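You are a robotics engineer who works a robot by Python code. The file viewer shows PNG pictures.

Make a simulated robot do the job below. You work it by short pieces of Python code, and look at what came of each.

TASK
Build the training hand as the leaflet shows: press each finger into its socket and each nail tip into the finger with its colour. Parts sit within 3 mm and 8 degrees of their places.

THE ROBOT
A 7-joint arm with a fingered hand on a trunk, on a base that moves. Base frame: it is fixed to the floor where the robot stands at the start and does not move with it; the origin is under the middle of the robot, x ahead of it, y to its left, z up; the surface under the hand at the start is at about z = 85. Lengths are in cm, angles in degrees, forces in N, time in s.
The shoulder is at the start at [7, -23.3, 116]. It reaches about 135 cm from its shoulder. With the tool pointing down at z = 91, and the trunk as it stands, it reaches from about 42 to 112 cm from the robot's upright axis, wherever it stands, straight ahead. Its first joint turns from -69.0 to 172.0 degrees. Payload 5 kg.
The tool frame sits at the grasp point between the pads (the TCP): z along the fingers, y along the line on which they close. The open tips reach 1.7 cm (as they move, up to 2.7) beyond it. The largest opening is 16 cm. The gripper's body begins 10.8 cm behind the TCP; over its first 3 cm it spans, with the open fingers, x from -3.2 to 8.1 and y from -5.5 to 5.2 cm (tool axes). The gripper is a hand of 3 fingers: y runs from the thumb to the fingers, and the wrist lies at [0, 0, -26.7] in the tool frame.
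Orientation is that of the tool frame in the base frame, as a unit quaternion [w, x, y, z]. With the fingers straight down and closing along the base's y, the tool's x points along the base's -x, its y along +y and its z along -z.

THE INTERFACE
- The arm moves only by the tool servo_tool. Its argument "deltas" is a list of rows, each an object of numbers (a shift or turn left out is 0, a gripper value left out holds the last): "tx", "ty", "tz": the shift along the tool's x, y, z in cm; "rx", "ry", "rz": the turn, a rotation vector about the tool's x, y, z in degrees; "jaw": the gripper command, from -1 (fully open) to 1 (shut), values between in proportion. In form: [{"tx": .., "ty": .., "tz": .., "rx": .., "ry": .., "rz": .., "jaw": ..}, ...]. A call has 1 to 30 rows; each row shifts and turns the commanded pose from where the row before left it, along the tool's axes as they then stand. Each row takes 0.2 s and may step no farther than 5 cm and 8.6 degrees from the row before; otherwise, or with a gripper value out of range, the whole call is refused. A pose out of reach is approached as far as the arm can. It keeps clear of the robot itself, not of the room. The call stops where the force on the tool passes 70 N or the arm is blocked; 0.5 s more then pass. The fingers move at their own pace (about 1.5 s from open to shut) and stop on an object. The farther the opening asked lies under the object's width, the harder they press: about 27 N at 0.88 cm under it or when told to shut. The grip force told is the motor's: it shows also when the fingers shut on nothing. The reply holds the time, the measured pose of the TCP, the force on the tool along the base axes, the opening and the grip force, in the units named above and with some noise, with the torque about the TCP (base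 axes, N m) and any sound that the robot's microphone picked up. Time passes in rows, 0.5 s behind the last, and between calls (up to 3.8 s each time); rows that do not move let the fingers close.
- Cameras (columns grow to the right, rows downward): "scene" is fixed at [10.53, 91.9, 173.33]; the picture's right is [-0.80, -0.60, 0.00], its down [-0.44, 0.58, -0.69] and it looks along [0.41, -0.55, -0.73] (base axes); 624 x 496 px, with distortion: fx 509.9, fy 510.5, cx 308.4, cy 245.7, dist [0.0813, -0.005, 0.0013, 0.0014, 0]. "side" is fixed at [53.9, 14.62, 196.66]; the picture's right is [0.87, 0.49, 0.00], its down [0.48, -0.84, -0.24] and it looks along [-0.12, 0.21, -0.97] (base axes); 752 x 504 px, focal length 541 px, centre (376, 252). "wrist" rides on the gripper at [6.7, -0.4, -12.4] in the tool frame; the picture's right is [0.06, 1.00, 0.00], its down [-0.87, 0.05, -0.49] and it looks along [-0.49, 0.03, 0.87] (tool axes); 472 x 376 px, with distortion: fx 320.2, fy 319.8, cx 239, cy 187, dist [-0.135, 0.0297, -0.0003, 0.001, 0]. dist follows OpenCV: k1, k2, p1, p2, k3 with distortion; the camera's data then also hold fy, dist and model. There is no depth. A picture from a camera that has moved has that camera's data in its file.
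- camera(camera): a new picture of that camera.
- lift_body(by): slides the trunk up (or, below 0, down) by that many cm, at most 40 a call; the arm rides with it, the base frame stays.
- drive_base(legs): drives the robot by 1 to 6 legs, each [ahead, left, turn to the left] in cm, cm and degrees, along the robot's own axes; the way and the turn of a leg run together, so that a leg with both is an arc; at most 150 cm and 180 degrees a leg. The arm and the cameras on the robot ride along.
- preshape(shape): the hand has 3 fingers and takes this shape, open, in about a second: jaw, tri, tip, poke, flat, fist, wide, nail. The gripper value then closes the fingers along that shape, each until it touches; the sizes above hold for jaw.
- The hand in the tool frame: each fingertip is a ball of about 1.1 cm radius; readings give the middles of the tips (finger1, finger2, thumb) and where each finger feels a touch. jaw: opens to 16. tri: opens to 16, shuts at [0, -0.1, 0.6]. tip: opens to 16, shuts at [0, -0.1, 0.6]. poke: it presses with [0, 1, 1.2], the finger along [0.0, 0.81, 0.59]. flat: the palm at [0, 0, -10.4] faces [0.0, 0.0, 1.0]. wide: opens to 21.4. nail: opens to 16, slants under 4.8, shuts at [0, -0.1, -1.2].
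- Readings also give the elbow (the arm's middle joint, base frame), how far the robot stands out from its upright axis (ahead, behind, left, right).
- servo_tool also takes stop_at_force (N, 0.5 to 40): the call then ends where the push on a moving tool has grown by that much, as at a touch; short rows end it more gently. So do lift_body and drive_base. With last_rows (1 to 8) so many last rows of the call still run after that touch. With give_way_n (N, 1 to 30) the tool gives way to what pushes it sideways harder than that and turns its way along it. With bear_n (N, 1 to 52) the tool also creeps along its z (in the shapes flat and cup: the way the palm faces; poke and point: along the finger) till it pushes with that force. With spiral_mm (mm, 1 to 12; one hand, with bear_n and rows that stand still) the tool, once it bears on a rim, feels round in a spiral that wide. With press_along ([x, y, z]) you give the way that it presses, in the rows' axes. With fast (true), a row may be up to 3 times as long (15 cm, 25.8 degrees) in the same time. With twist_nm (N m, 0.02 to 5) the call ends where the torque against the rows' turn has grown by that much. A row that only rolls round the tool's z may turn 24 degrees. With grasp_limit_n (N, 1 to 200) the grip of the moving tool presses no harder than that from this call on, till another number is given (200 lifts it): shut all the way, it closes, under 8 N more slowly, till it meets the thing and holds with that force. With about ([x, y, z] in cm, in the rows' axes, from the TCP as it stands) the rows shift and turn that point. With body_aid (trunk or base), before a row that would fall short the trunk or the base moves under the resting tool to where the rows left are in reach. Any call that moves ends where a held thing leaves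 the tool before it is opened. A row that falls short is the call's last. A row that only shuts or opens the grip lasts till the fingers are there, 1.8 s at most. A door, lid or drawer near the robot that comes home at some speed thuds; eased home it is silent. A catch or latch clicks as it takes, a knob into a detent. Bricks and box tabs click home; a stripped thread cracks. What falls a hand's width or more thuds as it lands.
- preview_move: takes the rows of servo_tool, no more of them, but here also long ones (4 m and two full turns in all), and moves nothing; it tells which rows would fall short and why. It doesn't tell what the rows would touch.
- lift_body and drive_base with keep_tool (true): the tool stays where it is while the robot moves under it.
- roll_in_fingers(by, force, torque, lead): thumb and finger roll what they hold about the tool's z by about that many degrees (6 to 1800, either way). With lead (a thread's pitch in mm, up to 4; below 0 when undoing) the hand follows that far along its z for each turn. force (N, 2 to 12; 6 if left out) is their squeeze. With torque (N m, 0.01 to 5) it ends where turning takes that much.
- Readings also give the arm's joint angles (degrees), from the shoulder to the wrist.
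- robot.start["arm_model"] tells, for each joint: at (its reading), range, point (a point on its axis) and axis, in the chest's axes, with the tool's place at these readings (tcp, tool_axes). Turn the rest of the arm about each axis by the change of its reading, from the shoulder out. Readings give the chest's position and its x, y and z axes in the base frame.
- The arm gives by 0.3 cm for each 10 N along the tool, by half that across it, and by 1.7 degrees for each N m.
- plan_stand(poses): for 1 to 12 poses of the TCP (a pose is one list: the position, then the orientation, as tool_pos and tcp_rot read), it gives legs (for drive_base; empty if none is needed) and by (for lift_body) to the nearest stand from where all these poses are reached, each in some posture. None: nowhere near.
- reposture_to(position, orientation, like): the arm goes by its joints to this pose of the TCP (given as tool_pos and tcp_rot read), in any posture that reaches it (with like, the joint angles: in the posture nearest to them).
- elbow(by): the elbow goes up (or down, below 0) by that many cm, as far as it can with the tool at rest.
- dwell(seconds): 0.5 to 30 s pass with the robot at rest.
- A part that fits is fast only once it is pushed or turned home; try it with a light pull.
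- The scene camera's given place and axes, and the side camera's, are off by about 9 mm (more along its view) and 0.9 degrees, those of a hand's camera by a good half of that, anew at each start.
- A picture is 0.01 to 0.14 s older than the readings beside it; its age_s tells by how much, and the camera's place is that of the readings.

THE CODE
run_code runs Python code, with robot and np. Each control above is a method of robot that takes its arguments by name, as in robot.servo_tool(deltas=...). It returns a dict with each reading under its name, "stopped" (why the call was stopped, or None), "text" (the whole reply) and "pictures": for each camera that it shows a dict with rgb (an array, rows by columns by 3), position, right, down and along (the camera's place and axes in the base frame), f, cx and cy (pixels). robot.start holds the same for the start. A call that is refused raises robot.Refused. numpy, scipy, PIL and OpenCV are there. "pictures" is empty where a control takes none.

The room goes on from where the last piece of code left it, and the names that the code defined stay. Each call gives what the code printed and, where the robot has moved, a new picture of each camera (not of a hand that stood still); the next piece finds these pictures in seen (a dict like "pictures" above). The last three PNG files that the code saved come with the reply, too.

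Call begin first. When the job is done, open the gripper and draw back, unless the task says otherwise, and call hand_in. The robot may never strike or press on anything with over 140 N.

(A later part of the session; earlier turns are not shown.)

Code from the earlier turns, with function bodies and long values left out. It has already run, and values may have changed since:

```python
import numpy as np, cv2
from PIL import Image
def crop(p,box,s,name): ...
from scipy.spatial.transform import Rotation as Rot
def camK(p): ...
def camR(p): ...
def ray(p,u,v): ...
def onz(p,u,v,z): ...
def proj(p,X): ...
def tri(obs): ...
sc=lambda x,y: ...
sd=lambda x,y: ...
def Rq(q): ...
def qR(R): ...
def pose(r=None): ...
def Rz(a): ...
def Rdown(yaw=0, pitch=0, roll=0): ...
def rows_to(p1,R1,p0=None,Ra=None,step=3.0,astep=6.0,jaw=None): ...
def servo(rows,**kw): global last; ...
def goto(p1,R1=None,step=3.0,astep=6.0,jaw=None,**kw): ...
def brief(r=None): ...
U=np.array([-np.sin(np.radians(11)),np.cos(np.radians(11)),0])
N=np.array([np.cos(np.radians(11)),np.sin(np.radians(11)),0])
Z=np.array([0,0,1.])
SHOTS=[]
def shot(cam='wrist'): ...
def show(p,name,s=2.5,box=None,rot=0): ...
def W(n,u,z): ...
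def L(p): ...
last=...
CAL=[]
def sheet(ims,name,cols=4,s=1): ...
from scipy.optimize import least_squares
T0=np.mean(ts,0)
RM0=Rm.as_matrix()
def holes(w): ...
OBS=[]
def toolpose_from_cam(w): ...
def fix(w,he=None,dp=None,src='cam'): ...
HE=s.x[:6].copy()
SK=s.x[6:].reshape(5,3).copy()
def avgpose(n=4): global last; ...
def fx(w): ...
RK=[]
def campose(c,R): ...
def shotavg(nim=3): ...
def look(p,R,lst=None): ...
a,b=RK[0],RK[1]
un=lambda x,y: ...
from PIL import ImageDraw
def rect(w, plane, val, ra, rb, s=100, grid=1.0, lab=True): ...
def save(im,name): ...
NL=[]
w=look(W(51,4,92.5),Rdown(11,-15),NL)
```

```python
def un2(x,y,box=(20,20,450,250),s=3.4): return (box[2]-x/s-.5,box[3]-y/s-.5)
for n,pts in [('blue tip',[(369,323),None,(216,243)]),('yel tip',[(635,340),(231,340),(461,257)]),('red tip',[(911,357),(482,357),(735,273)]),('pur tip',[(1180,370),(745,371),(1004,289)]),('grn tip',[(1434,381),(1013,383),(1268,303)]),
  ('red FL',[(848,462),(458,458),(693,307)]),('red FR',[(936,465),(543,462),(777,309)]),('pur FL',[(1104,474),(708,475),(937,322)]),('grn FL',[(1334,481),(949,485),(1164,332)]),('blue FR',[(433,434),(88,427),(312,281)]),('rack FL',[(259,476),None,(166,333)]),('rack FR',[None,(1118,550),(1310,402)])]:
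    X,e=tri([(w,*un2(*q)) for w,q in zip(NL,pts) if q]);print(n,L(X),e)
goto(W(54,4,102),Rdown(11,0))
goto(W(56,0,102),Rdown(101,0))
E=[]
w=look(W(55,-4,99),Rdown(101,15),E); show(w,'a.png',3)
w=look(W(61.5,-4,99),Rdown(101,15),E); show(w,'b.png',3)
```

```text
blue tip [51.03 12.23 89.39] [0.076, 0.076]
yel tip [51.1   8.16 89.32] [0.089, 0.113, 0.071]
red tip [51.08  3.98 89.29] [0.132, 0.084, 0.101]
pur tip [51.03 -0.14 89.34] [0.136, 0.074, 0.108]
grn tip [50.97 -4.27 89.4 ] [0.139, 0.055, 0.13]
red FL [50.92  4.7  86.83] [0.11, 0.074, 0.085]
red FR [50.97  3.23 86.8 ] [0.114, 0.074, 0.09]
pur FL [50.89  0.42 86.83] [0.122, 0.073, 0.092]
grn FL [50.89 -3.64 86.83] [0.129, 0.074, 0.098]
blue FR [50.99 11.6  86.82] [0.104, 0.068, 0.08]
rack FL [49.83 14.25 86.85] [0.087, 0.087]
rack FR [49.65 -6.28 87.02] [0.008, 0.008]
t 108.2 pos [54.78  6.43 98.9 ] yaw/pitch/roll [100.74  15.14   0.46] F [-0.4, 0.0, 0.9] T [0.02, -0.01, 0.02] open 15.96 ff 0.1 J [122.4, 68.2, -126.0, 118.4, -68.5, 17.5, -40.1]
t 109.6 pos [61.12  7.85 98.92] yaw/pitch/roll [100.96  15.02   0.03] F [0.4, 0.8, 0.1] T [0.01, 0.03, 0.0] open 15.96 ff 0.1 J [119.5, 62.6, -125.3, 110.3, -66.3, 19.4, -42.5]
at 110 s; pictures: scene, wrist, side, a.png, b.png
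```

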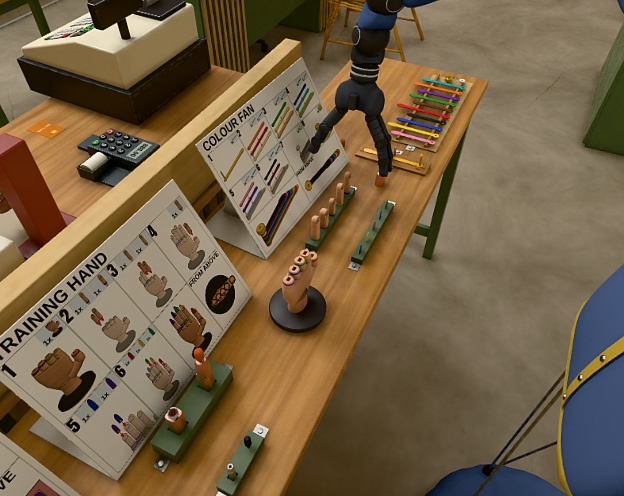

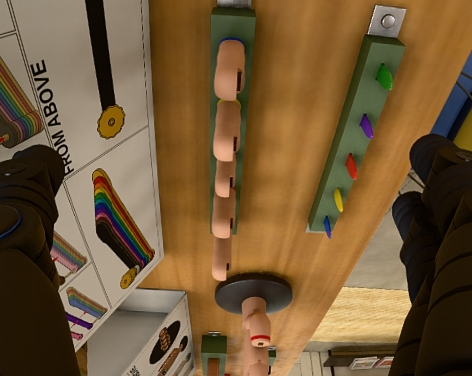

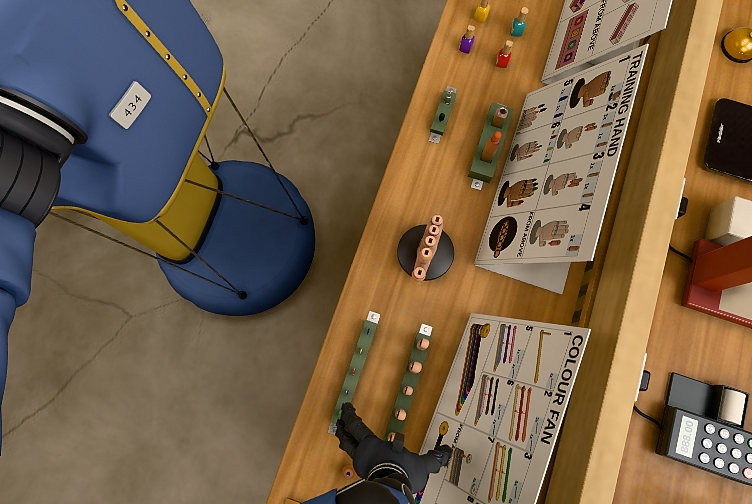

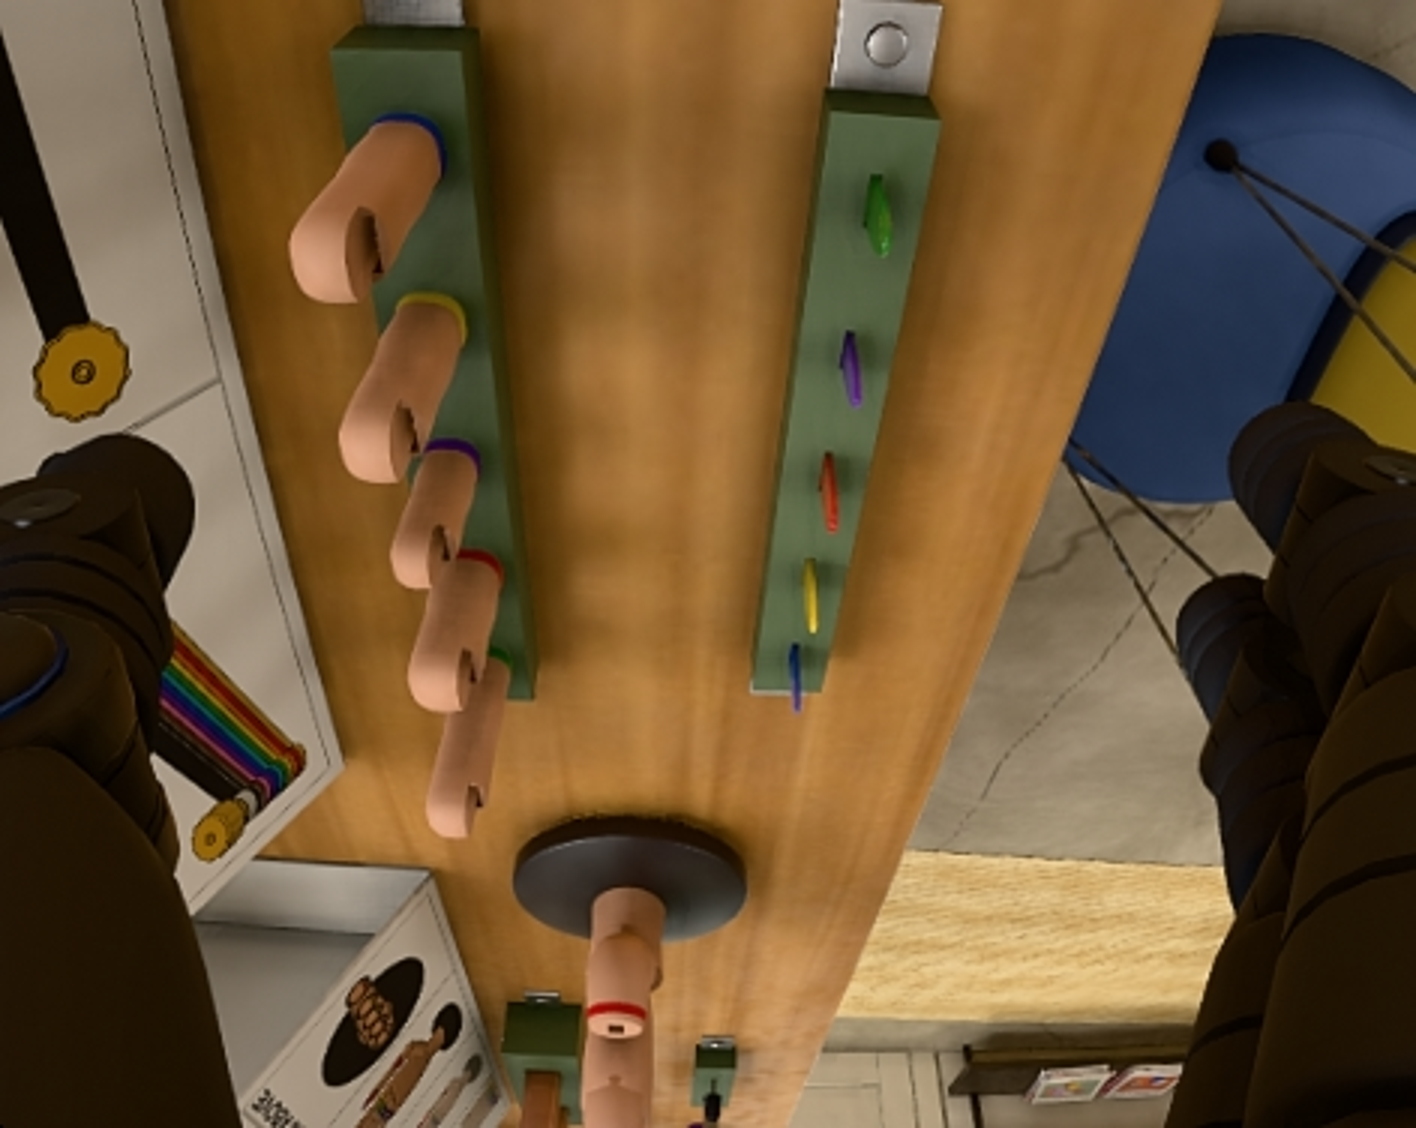

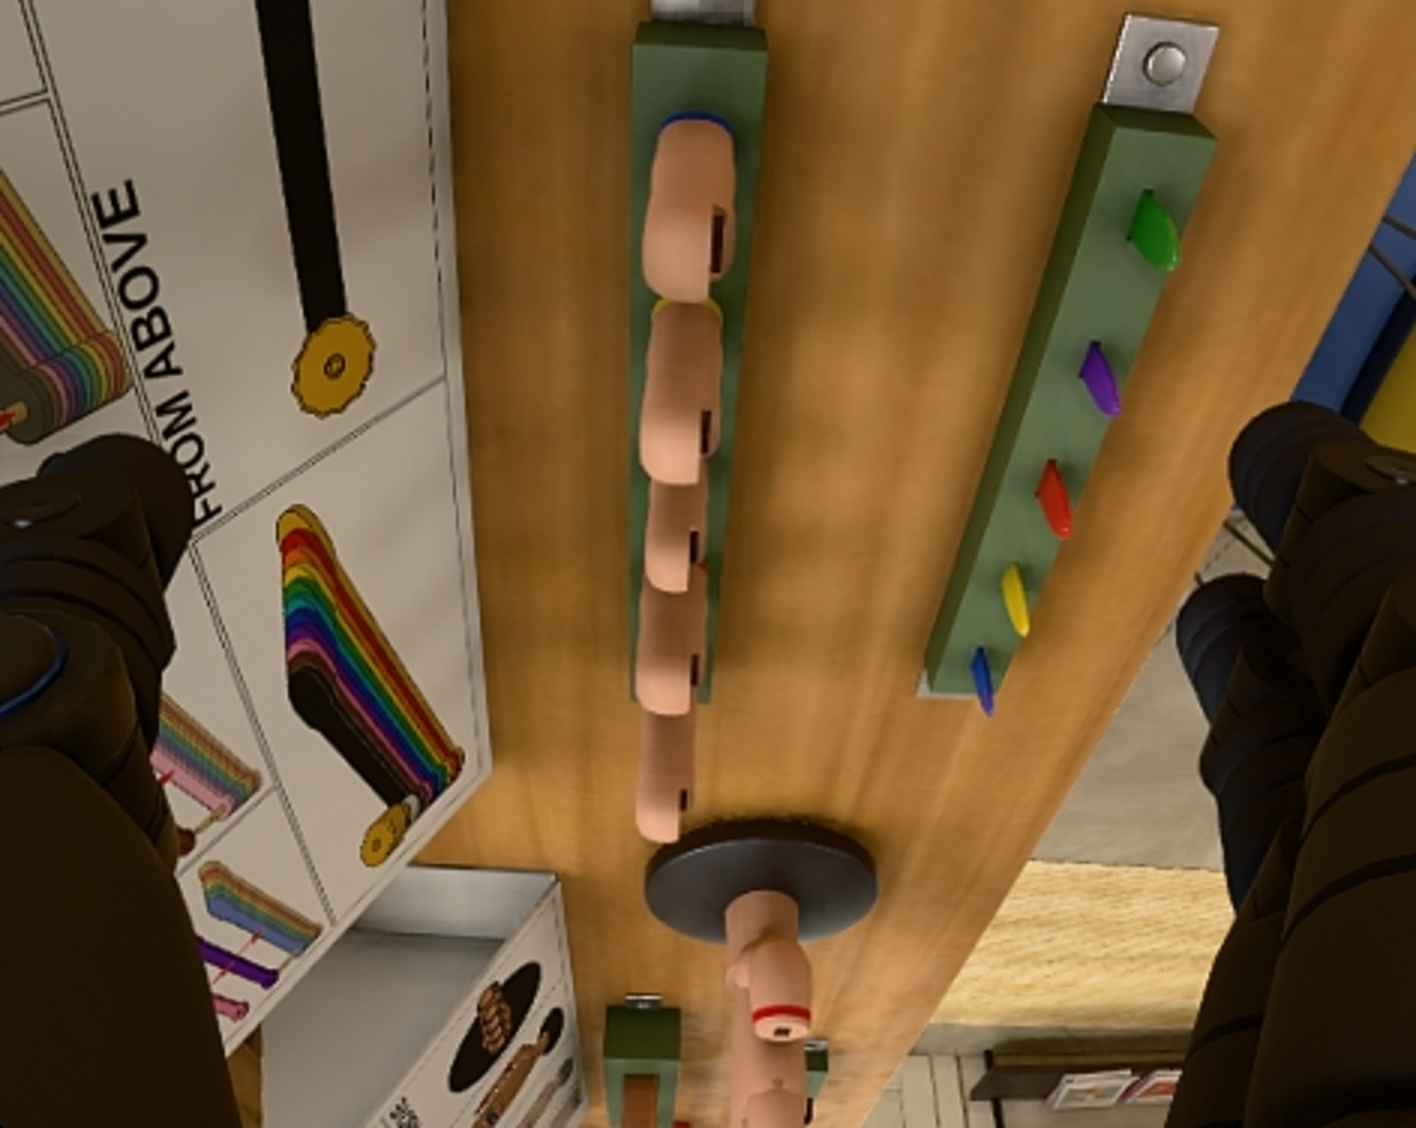

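```python
from scipy.sparse import lil_matrix
sift=cv2.SIFT_create(contrastThreshold=0.02)
MASK=np.full((376,472),255,np.uint8)
cv2.fillPoly(MASK,[np.array([[0,140],[50,138],[72,165],[62,230],[62,290],[85,376],[0,376]]),np.array([[472,128],[420,128],[404,150],[405,185],[386,200],[393,290],[380,376],[472,376]])],0)
def feats(w):
    if 'kp' not in w:
        g=cv2.cvtColor(w['rgb'],cv2.COLOR_RGB2GRAY); g=cv2.resize(g,None,fx=2,fy=2,interpolation=cv2.INTER_CUBIC)
        k,d=sift.detectAndCompute(g,cv2.resize(MASK,None,fx=2,fy=2))
        w['kp']=(np.array([x.pt for x in k])-0.25+.5)/2-.5; w['ds']=d; w['sz']=np.array([x.size for x in k])/2
    return w['kp'],w['ds']
def rays(w,uv):
    K,d=camK(w); x=cv2.undistortPointsIter(uv.reshape(-1,1,2).astype(float),K,d,None,None,(3,50,1e-9))[:,0]
    r=np.c_[x,np.ones(len(x))]@camR(w); return r/np.linalg.norm(r,axis=1)[:,None]
V=[fx(w) for w in CAL]+RK+NL+E
for w in V: feats(w); w['ry']=rays(w,w['kp'])
bf=cv2.BFMatcher()
par={}
def find(a):
    while par.setdefault(a,a)!=a: a=par[a]
    return a
cnt=0
for i in range(len(V)):
    for j in range(i+1,len(V)):
        a,b=V[i],V[j]; t=b['position']-a['position']; t/=np.linalg.norm(t)
        for m,m2 in bf.knnMatch(a['ds'],b['ds'],k=2):
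            if m.distance<0.7*m2.distance and a['sz'][m.queryIdx]<12:
                ra,rb=a['ry'][m.queryIdx],b['ry'][m.trainIdx]
                nn=np.cross(t,ra); nn/=np.linalg.norm(nn)
                if abs(nn@rb)<0.02: par[find((i,m.queryIdx))]=find((j,m.trainIdx)); cnt+=1
tr={}
for a in list(par): tr.setdefault(find(a),[]).append(a)
TR=[]
for t in tr.values():
    if len({i for i,_ in t})!=len(t) or len(t)<3: continue
    ob=[(i,V[i]['kp'][k]) for i,k in t]
    X,e=tri([(V[i],*uv) for i,uv in ob])
    if not(83<X[2]<116 and 40<X@N<90): continue
    er=max(np.linalg.norm(proj(V[i],X)[0]-uv) for i,uv in ob)
    if er<4: TR.append((X,ob))
print(cnt,len(TR),np.bincount([i for X,ob in TR for i,_ in ob]))
for k in range(5): TR.append((SK[k],[(i,uv) for i,kk,uv in OBS if kk==k]))
vi=np.array([i for X,ob in TR for i,_ in ob]);pi=np.array([k for k,(X,ob) in enumerate(TR) for _ in ob]);uvs=np.array([uv for X,ob in TR for _,uv in ob])
nv=len(V);TP=np.array([w['tool'][0] for w in V]);TRm=np.array([w['tool'][1] for w in V])
K,dist=camK(V[0])
def pj(Y):
    x=Y[:,0]/Y[:,2];y=Y[:,1]/Y[:,2];d=dist;r2=x*x+y*y;k=1+d[0]*r2+d[1]*r2*r2
    return np.c_[(x*k+2*d[2]*x*y+d[3]*(r2+2*x*x))*K[0,0]+K[0,2],(y*k+d[2]*(r2+2*y*y)+2*d[3]*x*y)*K[1,1]+K[1,2]]
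def bares(x,sp=0.05,sr=0.1):
    he=x[:6];dp=x[6:6+6*nv].reshape(nv,6);X=x[6+6*nv:].reshape(-1,3)
    R=Rot.from_rotvec(dp[:,3:],degrees=True).as_matrix()@TRm
    C=TP+dp[:,:3]+R@(T0+he[:3]);Rc=R@Rot.from_rotvec(he[3:],degrees=True).as_matrix()@RM0
    Y=np.einsum('nij,ni->nj',Rc[vi],X[pi]-C[vi])
    r=(pj(Y)-uvs)/0.3; r=r/np.sqrt(np.sqrt(1+(r**2).sum(1)/4))[:,None]
    return np.r_[r.ravel(),(dp/np.array([sp]*3+[sr]*3)).ravel()]
x0=np.r_[HE,np.zeros(6*nv),np.array([X for X,_ in TR]).ravel()]
def gn(f,x0,it=12):
    from scipy.optimize._numdiff import approx_derivative, group_columns
    from scipy.sparse.linalg import spsolve
    import scipy.sparse as sp
    A=lil_matrix((2*len(vi)+6*nv,len(x0)),dtype=int)
    for m,(i,k) in enumerate(zip(vi,pi)):
        A[2*m:2*m+2,:6]=1;A[2*m:2*m+2,6+6*i:12+6*i]=1;A[2*m:2*m+2,6+6*nv+3*k:9+6*nv+3*k]=1
    for m in range(6*nv): A[2*len(vi)+m,6+m]=1
    A=A.tocsr();g=group_columns(A);x=x0.copy()
    for _ in range(it):
        J=approx_derivative(f,x,method='2-point',abs_step=1e-5,sparsity=(A,g));r=f(x)
        x-=spsolve((J.T@J+1e-4*sp.eye(len(x))).tocsc(),J.T@r)
    return x
xb=gn(bares,x0)
r=bares(xb);print('med px',np.median(np.abs(r[:2*len(vi)]))*.3,'HE',xb[:6])
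dp=xb[6:6+6*nv].reshape(nv,6);print(np.c_[L(dp[:,:3]),L(dp[:,3:]),L(TP)]);print(L(xb[-15:].reshape(5,3)))
```

```text
13524 1045 [284 343 244 227 209 341 120 379 287 284 289 258 158 218 213 154  97 151 112   7  22  40]
med px 0.09962874812817754 HE [-0.03  0.22  0.1  -0.43  0.47  0.62]
[[ -0.03  -0.03   0.02   0.01  -0.06   0.05  56.85  34.07 107.91]
 [  0.04  -0.03   0.05  -0.07  -0.07   0.02  59.88  37.06 109.08]
 [ -0.05   0.05   0.05  -0.12   0.09   0.06  54.13  36.79 108.87]
 [  0.01  -0.07   0.01   0.01   0.01   0.02  57.    31.   110.13]
 [  0.04   0.13  -0.01  -0.     0.03  -0.01  57.02  35.82 115.99]
 [  0.01  -0.01   0.07   0.     0.08  -0.03  57.02  36.23 115.82]
 [  0.04   0.03  -0.04  -0.09   0.02  -0.07  56.99  32.99 109.15]
 [ -0.09  -0.01  -0.05  -0.16   0.    -0.12  57.09  33.08 109.1 ]
 [ -0.04  -0.03   0.09   0.    -0.16   0.08  56.89  30.91 107.77]
 [  0.01  -0.04  -0.05  -0.    -0.04   0.04  53.05  31.   110.  ]
 [  0.02  -0.04  -0.01  -0.05  -0.01   0.11  60.01  31.11 112.22]
 [ -0.02  -0.     0.03   0.04  -0.07   0.03  56.99  31.02 109.85]
 [ -0.02  -0.02  -0.08  -0.16  -0.    -0.04  59.96   5.99 101.28]
 [  0.12   0.09  -0.03  -0.01  -0.08  -0.06  51.7    5.71  97.92]
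 [ -0.07   0.03   0.02   0.05  -0.02   0.06  56.29   8.94  93.89]
 [ -0.    -0.08  -0.02   0.01   0.02   0.08  55.94   0.24  93.84]
 [  0.01  -0.    -0.09   0.06   0.14  -0.04  62.26   3.89  98.86]
 [  0.02  -0.06   0.04  -0.09  -0.05   0.02  50.45   6.84  92.37]
 [ -0.01   0.06  -0.02  -0.05   0.06  -0.03  50.39   0.05  93.  ]
 [  0.06   0.1   -0.01   0.04   0.07  -0.11  51.06   3.93  92.31]
 [ -0.06  -0.04   0.02   0.17   0.05   0.03  55.    -4.14  98.9 ]
 [  0.01  -0.     0.03   0.08  -0.02  -0.08  61.49  -3.96  98.92]]
[[57.46 35.37 99.  ]
 [57.43 33.07 99.61]
 [57.4  30.77 99.81]
 [57.38 28.48 99.5 ]
 [57.35 25.33 95.6 ]]
at 110 s; pictures: none, as the robot has not moved
```

```python
HE=xb[:6].copy(); SK=xb[-15:].reshape(5,3).copy()
VF=[fix(w,HE,dp[i],src='tool') for i,w in enumerate(V)]
MAPX=xb[6+6*nv:].reshape(-1,3)
RKf=VF[12:17];NLf=VF[17:20];Ef=VF[20:22]
a=rect(RKf[2],'n',62.2,(2,16),(86,95),s=100)
b=rect(RKf[3],'n',62.1,(-8,6),(86,95),s=100)
save(a,'a.png');save(b,'b.png')
save(np.vstack([rect(NLf[0],'n',51.0,(2.5,13.5),(86,90),s=130,grid=.5),rect(NLf[1],'n',51.0,(-5.5,5.5),(86,90),s=130,grid=.5)]),'c.png')
```

```text
at 110 s; pictures: a.png, b.png, c.png
```

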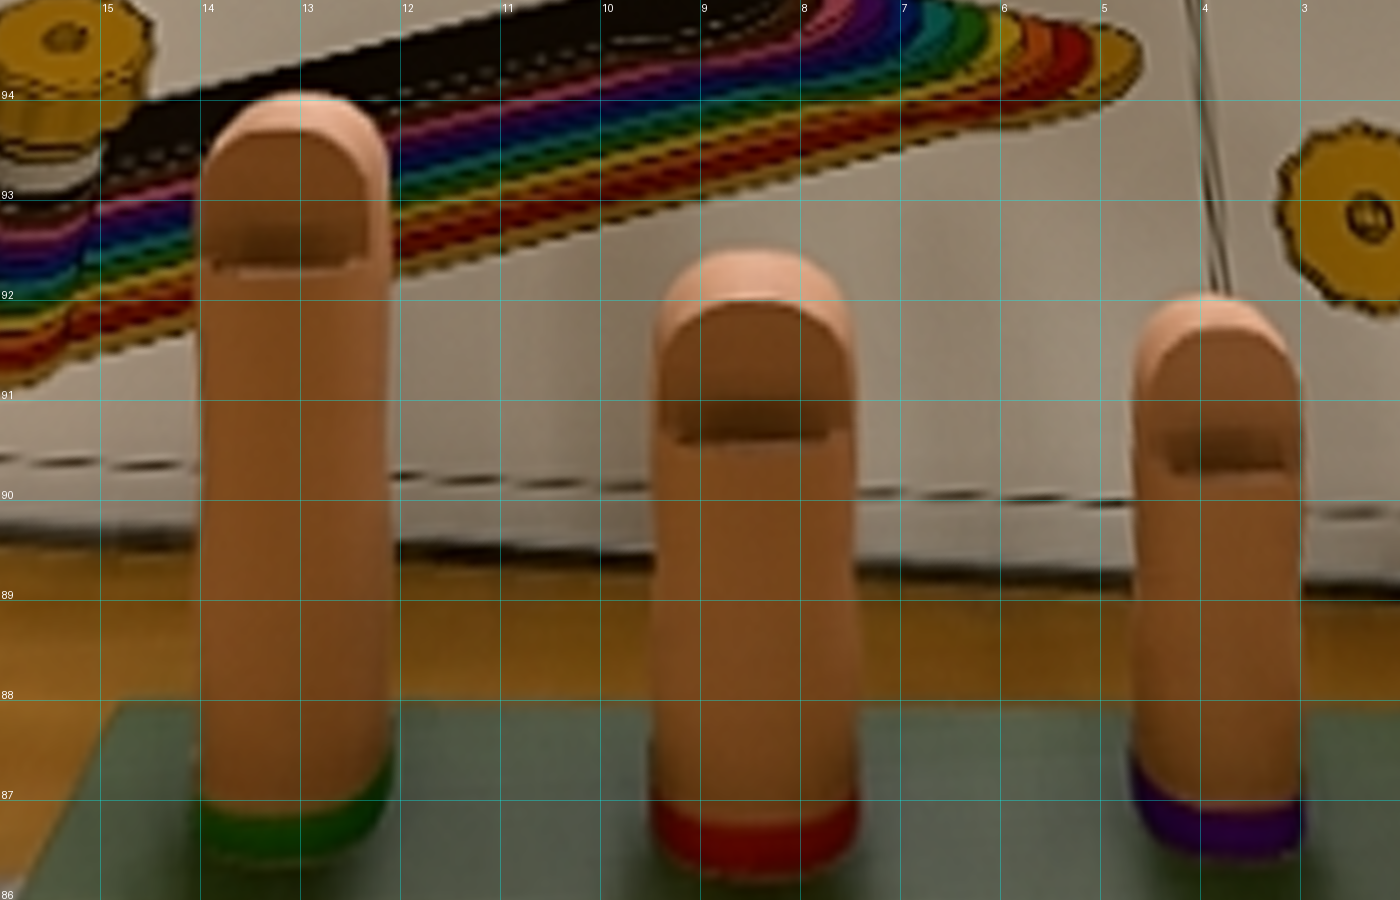

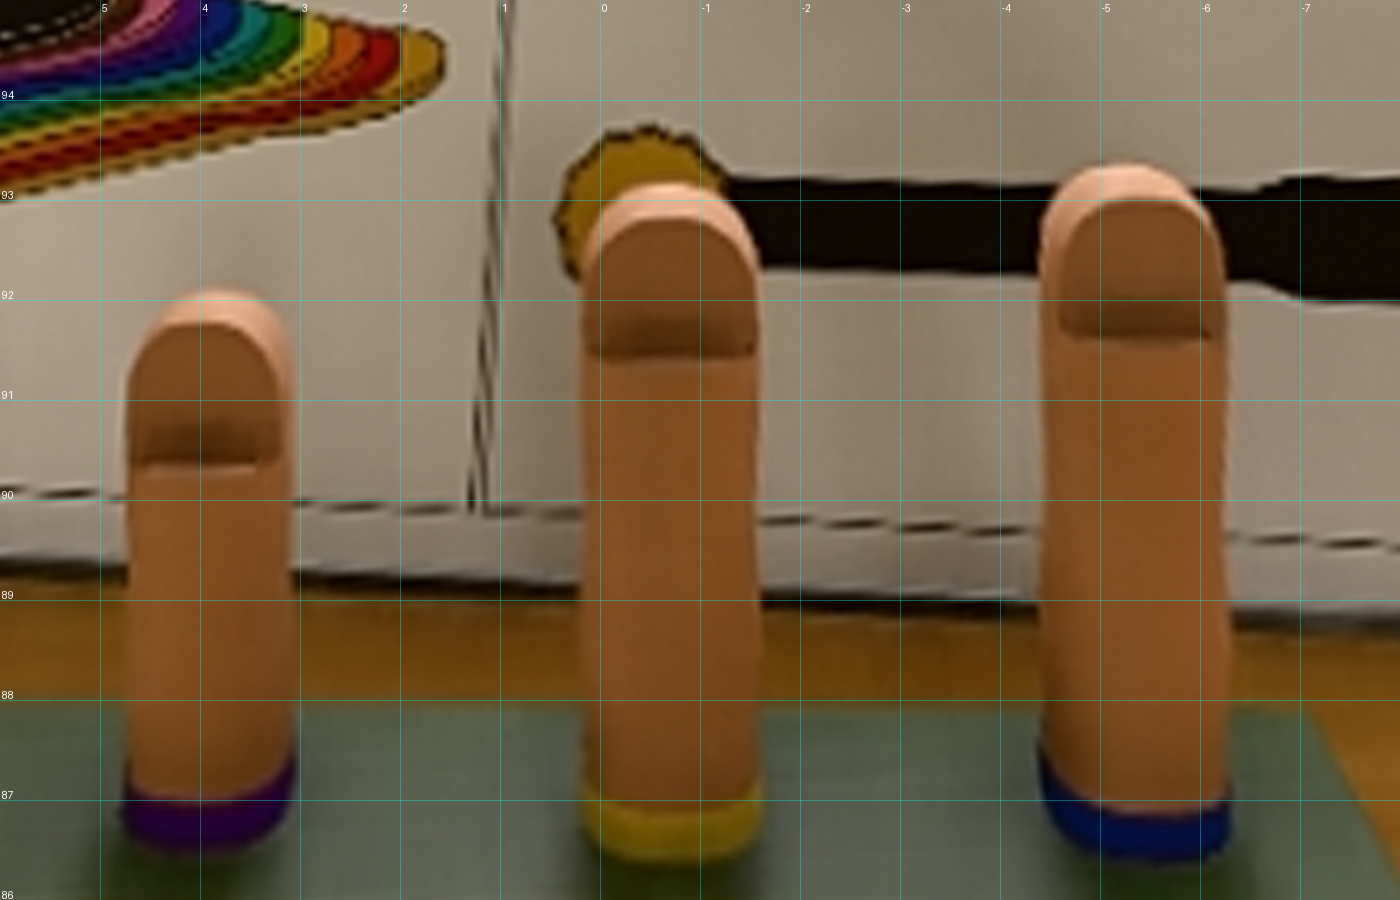

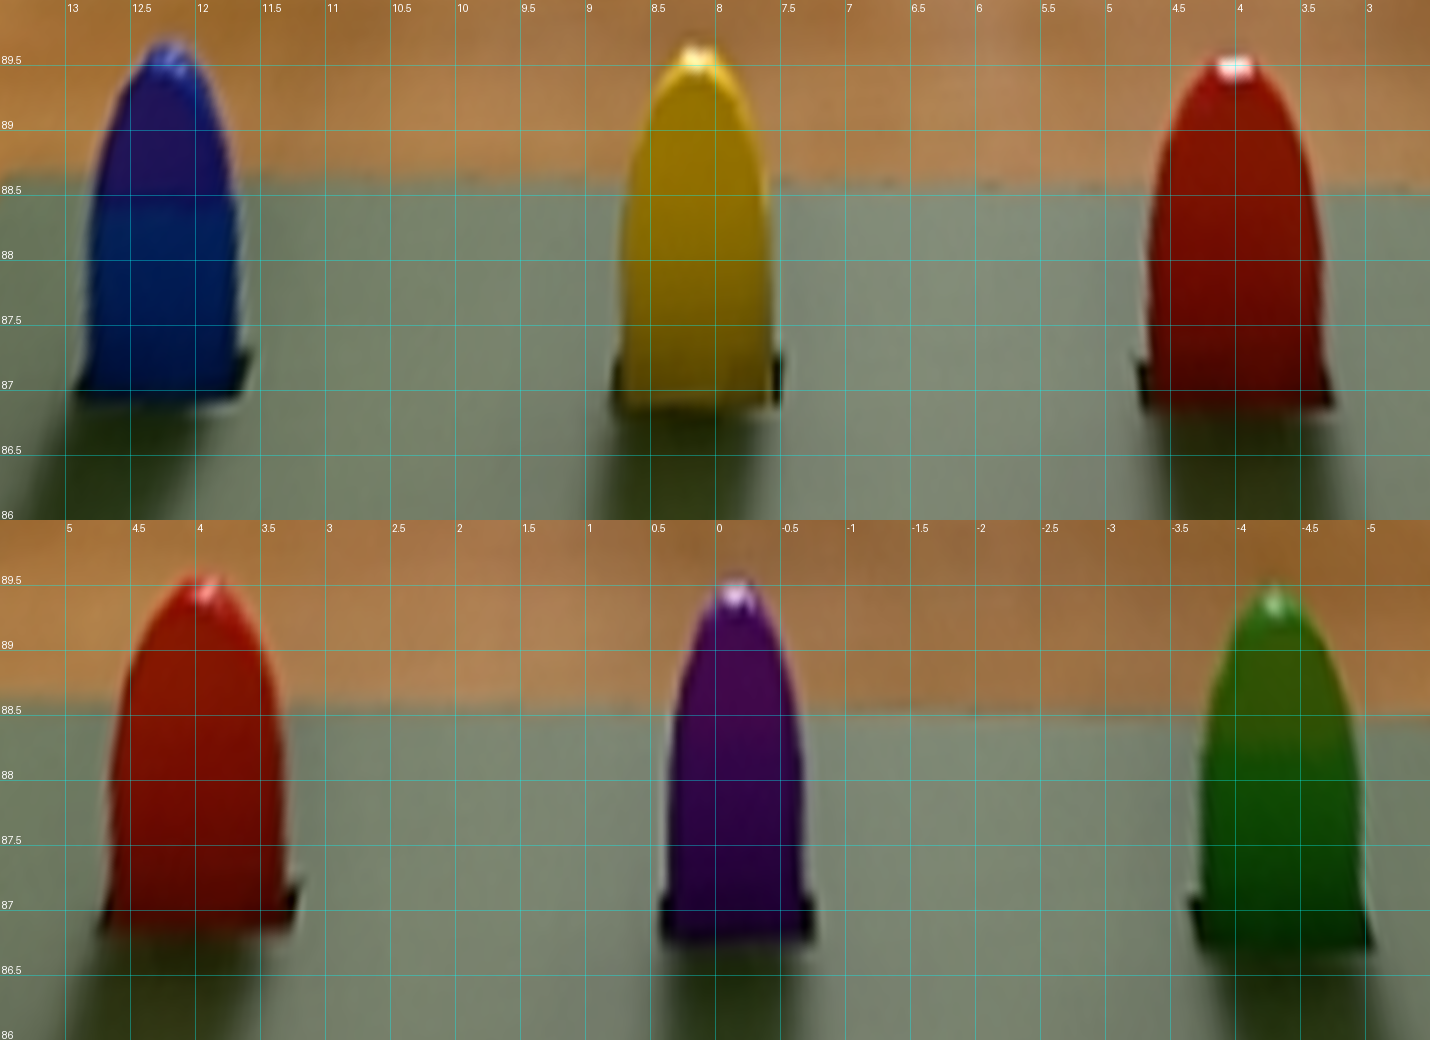

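```python
save(np.vstack([rect(Ef[1],'z',87.0,(-8.5,16.5),(60,64.5),s=60,grid=.5),rect(RKf[4],'z',87.0,(-8.5,16.5),(60,64.5),s=60,grid=.5),rect(Ef[0],'z',87.0,(-8.5,16.5),(49,53.5),s=60,grid=.5),rect(NLf[2],'z',87.0,(-8.5,16.5),(49,53.5),s=60,grid=.5)]),'a.png')
FU=dict(green=13.08,red=8.47,purple=3.87,yellow=-0.72,blue=-5.33)
SH=dict(green=92.5,red=90.85,purple=90.5,yellow=91.6,blue=91.8)
save(np.vstack([np.hstack([rect(w,'z',SH[c],(FU[c]-1.5,FU[c]+1.501),(60.7,63.701),s=100,grid=.5) for c in FU]) for w in (Ef[1],RKf[4],RKf[0])]),'b.png')
names=['purple','blue','green','yellow','red']
SKL={c:L(SK[i]) for i,c in enumerate(names)}
save(np.vstack([np.hstack([rect(w,'z',SKL[c][2],(SKL[c][1]-1.25,SKL[c][1]+1.251),(56.15,58.651),s=120,grid=.5) for c in names]) for w in (VF[3],VF[8],VF[10])]),'c.png')
```

```text
at 110 s; pictures: a.png, b.png, c.png
```

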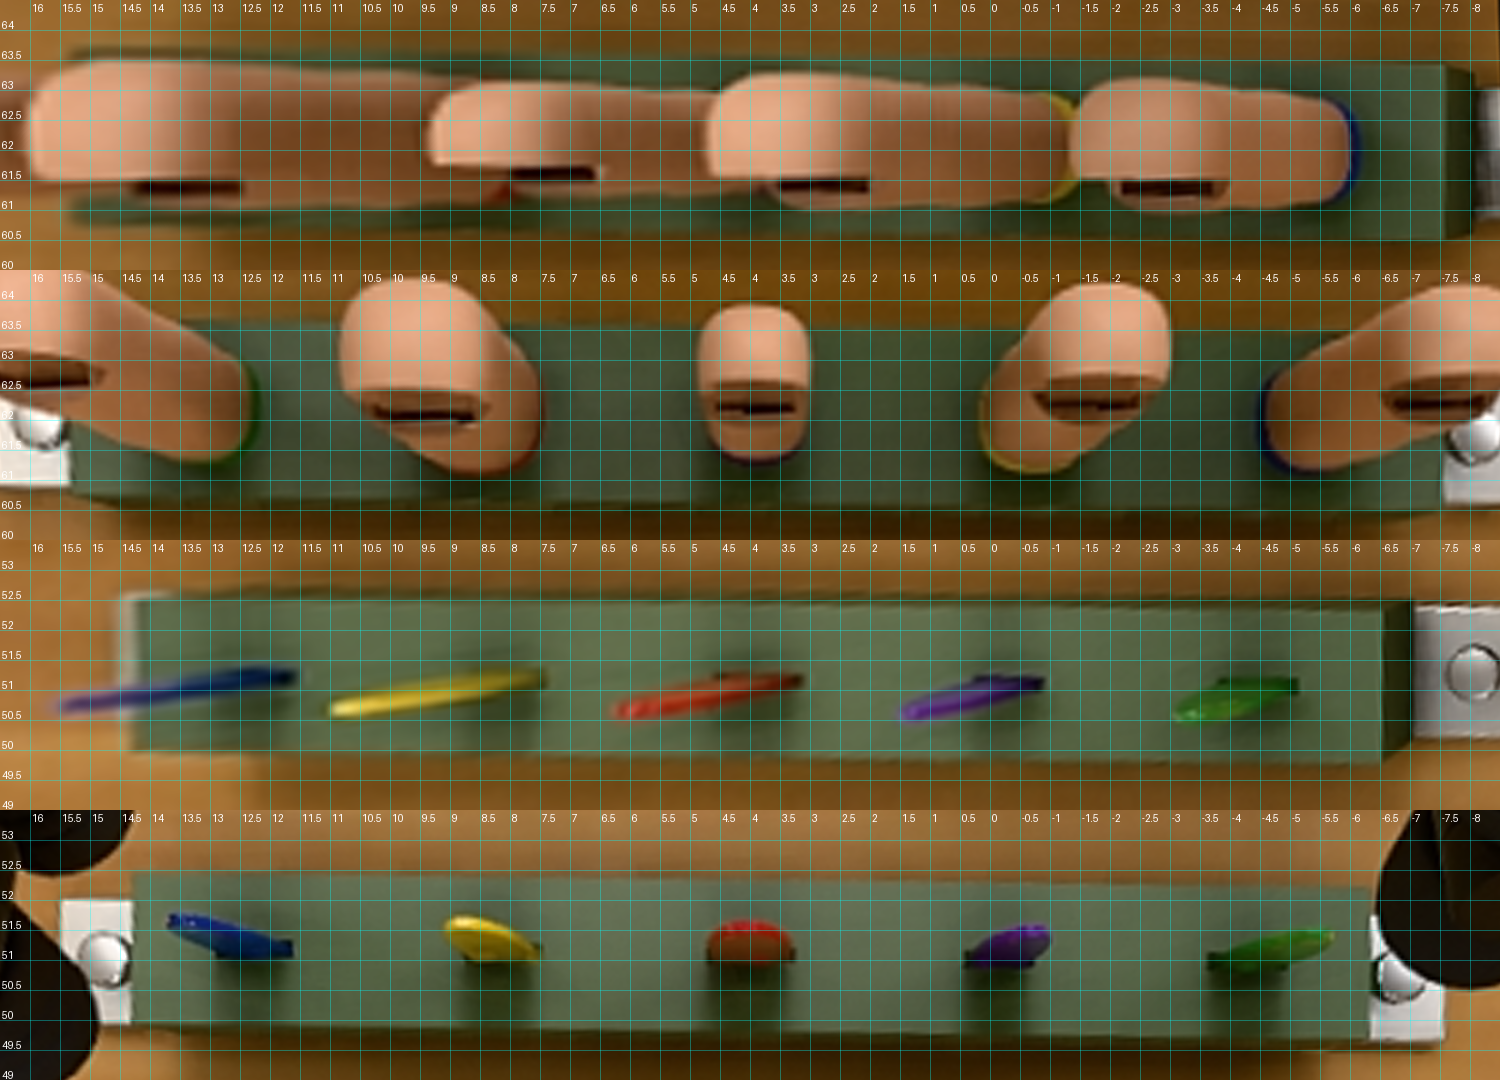

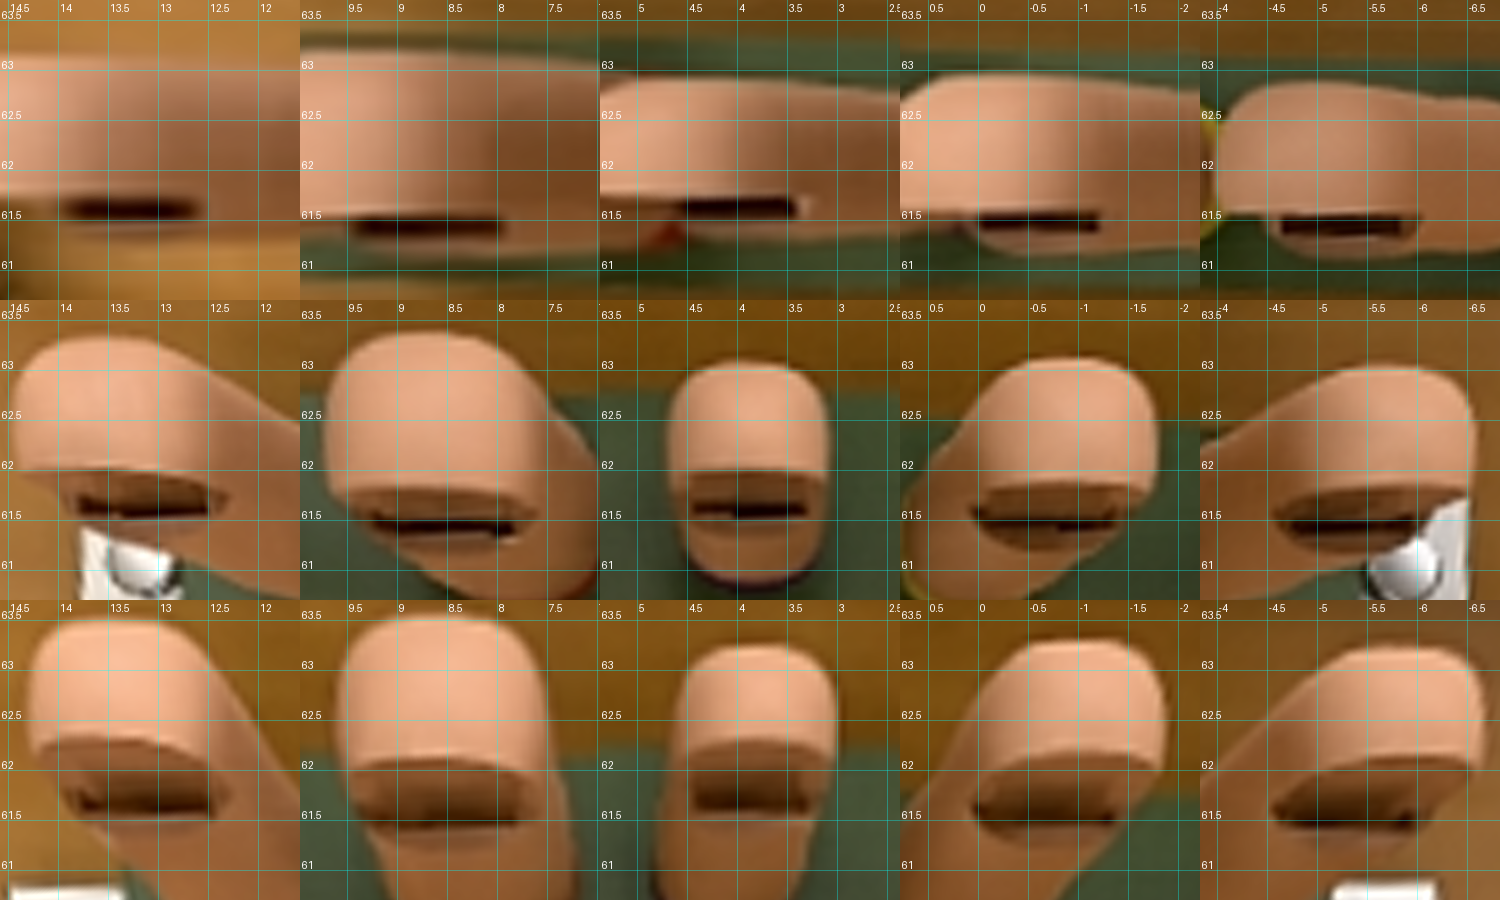

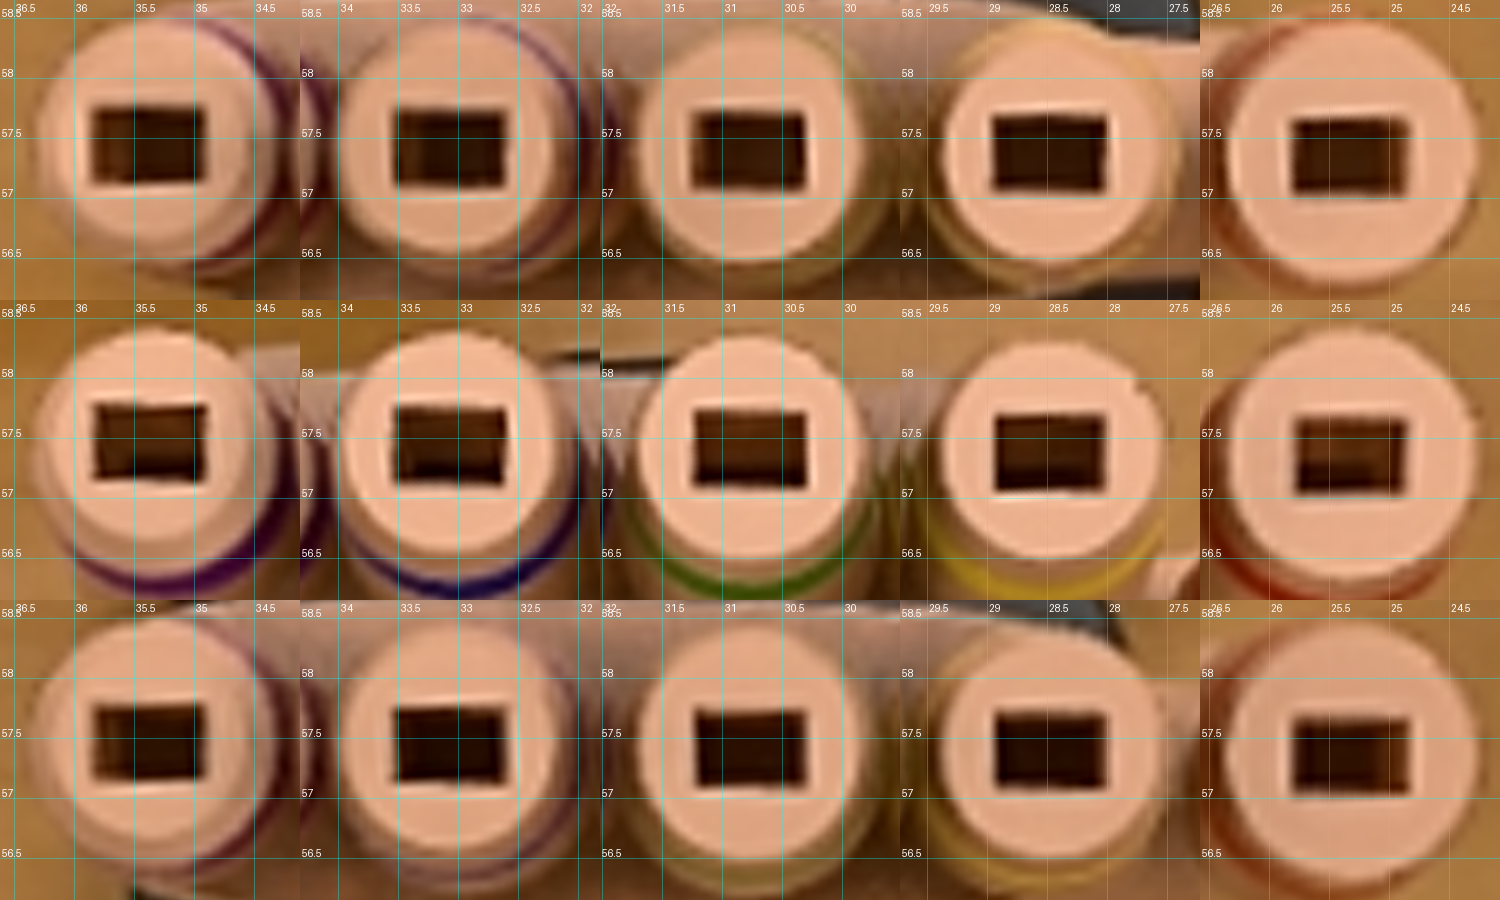

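```python
# descriptor store for map points
MD=[];MI=[]
for k,(X,ob) in enumerate(TR[:-5]):
    for i,uv in ob:
        j=np.argmin(np.linalg.norm(V[i]['kp']-uv,axis=1)); MD.append(V[i]['ds'][j]); MI.append(k)
MD=np.array(MD);MI=np.array(MI)
def locate(w,verbose=True):
    w.pop('kp',None); kp,ds=feats(w)
    Y=(MAPX-w['position'])@camR(w).T; ok=(Y[:,2]>3)&(np.abs(Y[:,0]/Y[:,2])<0.95)&(np.abs(Y[:,1]/Y[:,2])<0.75)
    pr=pj(Y); X=[];uv=[]
    for j in range(len(kp)):
        c=np.where(ok[MI]&(np.linalg.norm(pr[MI]-kp[j],axis=1)<6))[0]
        if len(c)==0: continue
        d=np.linalg.norm(MD[c]-ds[j],axis=1)
        if d.min()<200: X.append(MAPX[MI[c[d.argmin()]]]);uv.append(kp[j])
    X=np.array(X);uv=np.array(uv)
    if len(X)<8: print('few matches',len(X)); w['dp']=np.zeros(6); w['true']=w['tool']; return w
    def f(dp):
        r=(proj(fix(w,HE,dp,src='tool'),X)-uv)/0.35; r=r/np.sqrt(np.sqrt(1+(r**2).sum(1)/4))[:,None]
        return np.r_[r.ravel(),dp/np.array([.07]*3+[.12]*3)]
    s=least_squares(f,np.zeros(6),diff_step=None,x_scale=0.1)
    q=fix(w,HE,s.x,src='tool'); q['dp']=s.x
    q['true']=(w['tool'][0]+s.x[:3],Rot.from_rotvec(s.x[3:],degrees=True).as_matrix()@w['tool'][1])
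    if verbose: print('loc n=%d med %.2f px dp'%(len(X),np.median(np.linalg.norm(proj(q,X)-uv,axis=1))),L(s.x[:3]),L(s.x[3:]),'true',L(q['true'][0]))
    return q
def fine(p,R,tol=0.03,atol=0.15,it=5,**kw):
    for i in range(it):
        p0,Ra=pose(); e=np.linalg.norm(p-p0); a=np.degrees(Rot.from_matrix(Ra.T@R).magnitude())
        if e<tol and a<atol: break
        servo(rows_to(p,R)+[{}],**kw)
        if last['stopped']: break
    p0,Ra=pose(); return L(p-p0),L(Rot.from_matrix(R@Ra.T).as_rotvec(degrees=True)),i
def st(r=None):
    r=r or last; p,R=pose(r)
    e=Rot.from_matrix(R@RG.T).as_rotvec(degrees=True)
    print('nuz',L(p),'rot',L(e),'F',L(np.array(r.get('mean force',r['ft_force']))),'T',L(np.array(r['wrist_torque'])),'open',r['opening'],'ff',r['finger_force'],r['fingertips'],[l for l in r['text'].split('\n') if any(k in l for k in ('touch','sound','heard','click','feel'))])
YAW=10.45;RG=Rdown(YAW+90)
FN={c:62.12+(FU[c]-4)*0.0096 for c in FU}
last=robot.preshape(shape='tip')
goto(W(61,3,101),RG,jaw=0.45);servo([{'jaw':0.45}]);st()
tgt=W(FN['purple']+0.2,FU['purple'],96)
goto(tgt,RG);st()
print(fine(tgt,RG));st()
w=locate(shotavg());show(w,'a.png',3)
```

```text
nuz [ 61.03   2.98 101.18] rot [ 0.36 -0.44 -0.06] F [-0.07 -0.15  0.33] T [-0.01 -0.02  0.04] open 4.72 ff 1.5 [[1.49, 3.18, 0.54], [-1.53, 3.16, 0.62], [0.05, -3.71, 0.48]] []
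nuz [62.5   3.91 96.  ] rot [-0.45  0.37  0.1 ] F [-0.73  0.45  0.4 ] T [-0.01 -0.01 -0.04] open 4.42 ff 0.0 [[1.49, 3.18, 0.54], [-1.53, 3.16, 0.62], [0.03, -3.39, 0.53]] []
(array([-0.11,  0.19, -0.03]), array([0.09, 0.07, 0.06]), 4)
nuz [62.43  3.68 96.03] rot [-0.09 -0.07 -0.06] F [-0.47  0.19  0.5 ] T [-0.03 -0.    0.01] open 4.42 ff 0.1 [[1.49, 3.18, 0.54], [-1.53, 3.16, 0.62], [0.03, -3.39, 0.53]] []
loc n=55 med 0.63 px dp [-0.09 -0.03 -0.02] [ 0.11 -0.05 -0.02] true [62.34  3.65 96.01]
at 118 s; pictures: scene, wrist, side, a.png
```

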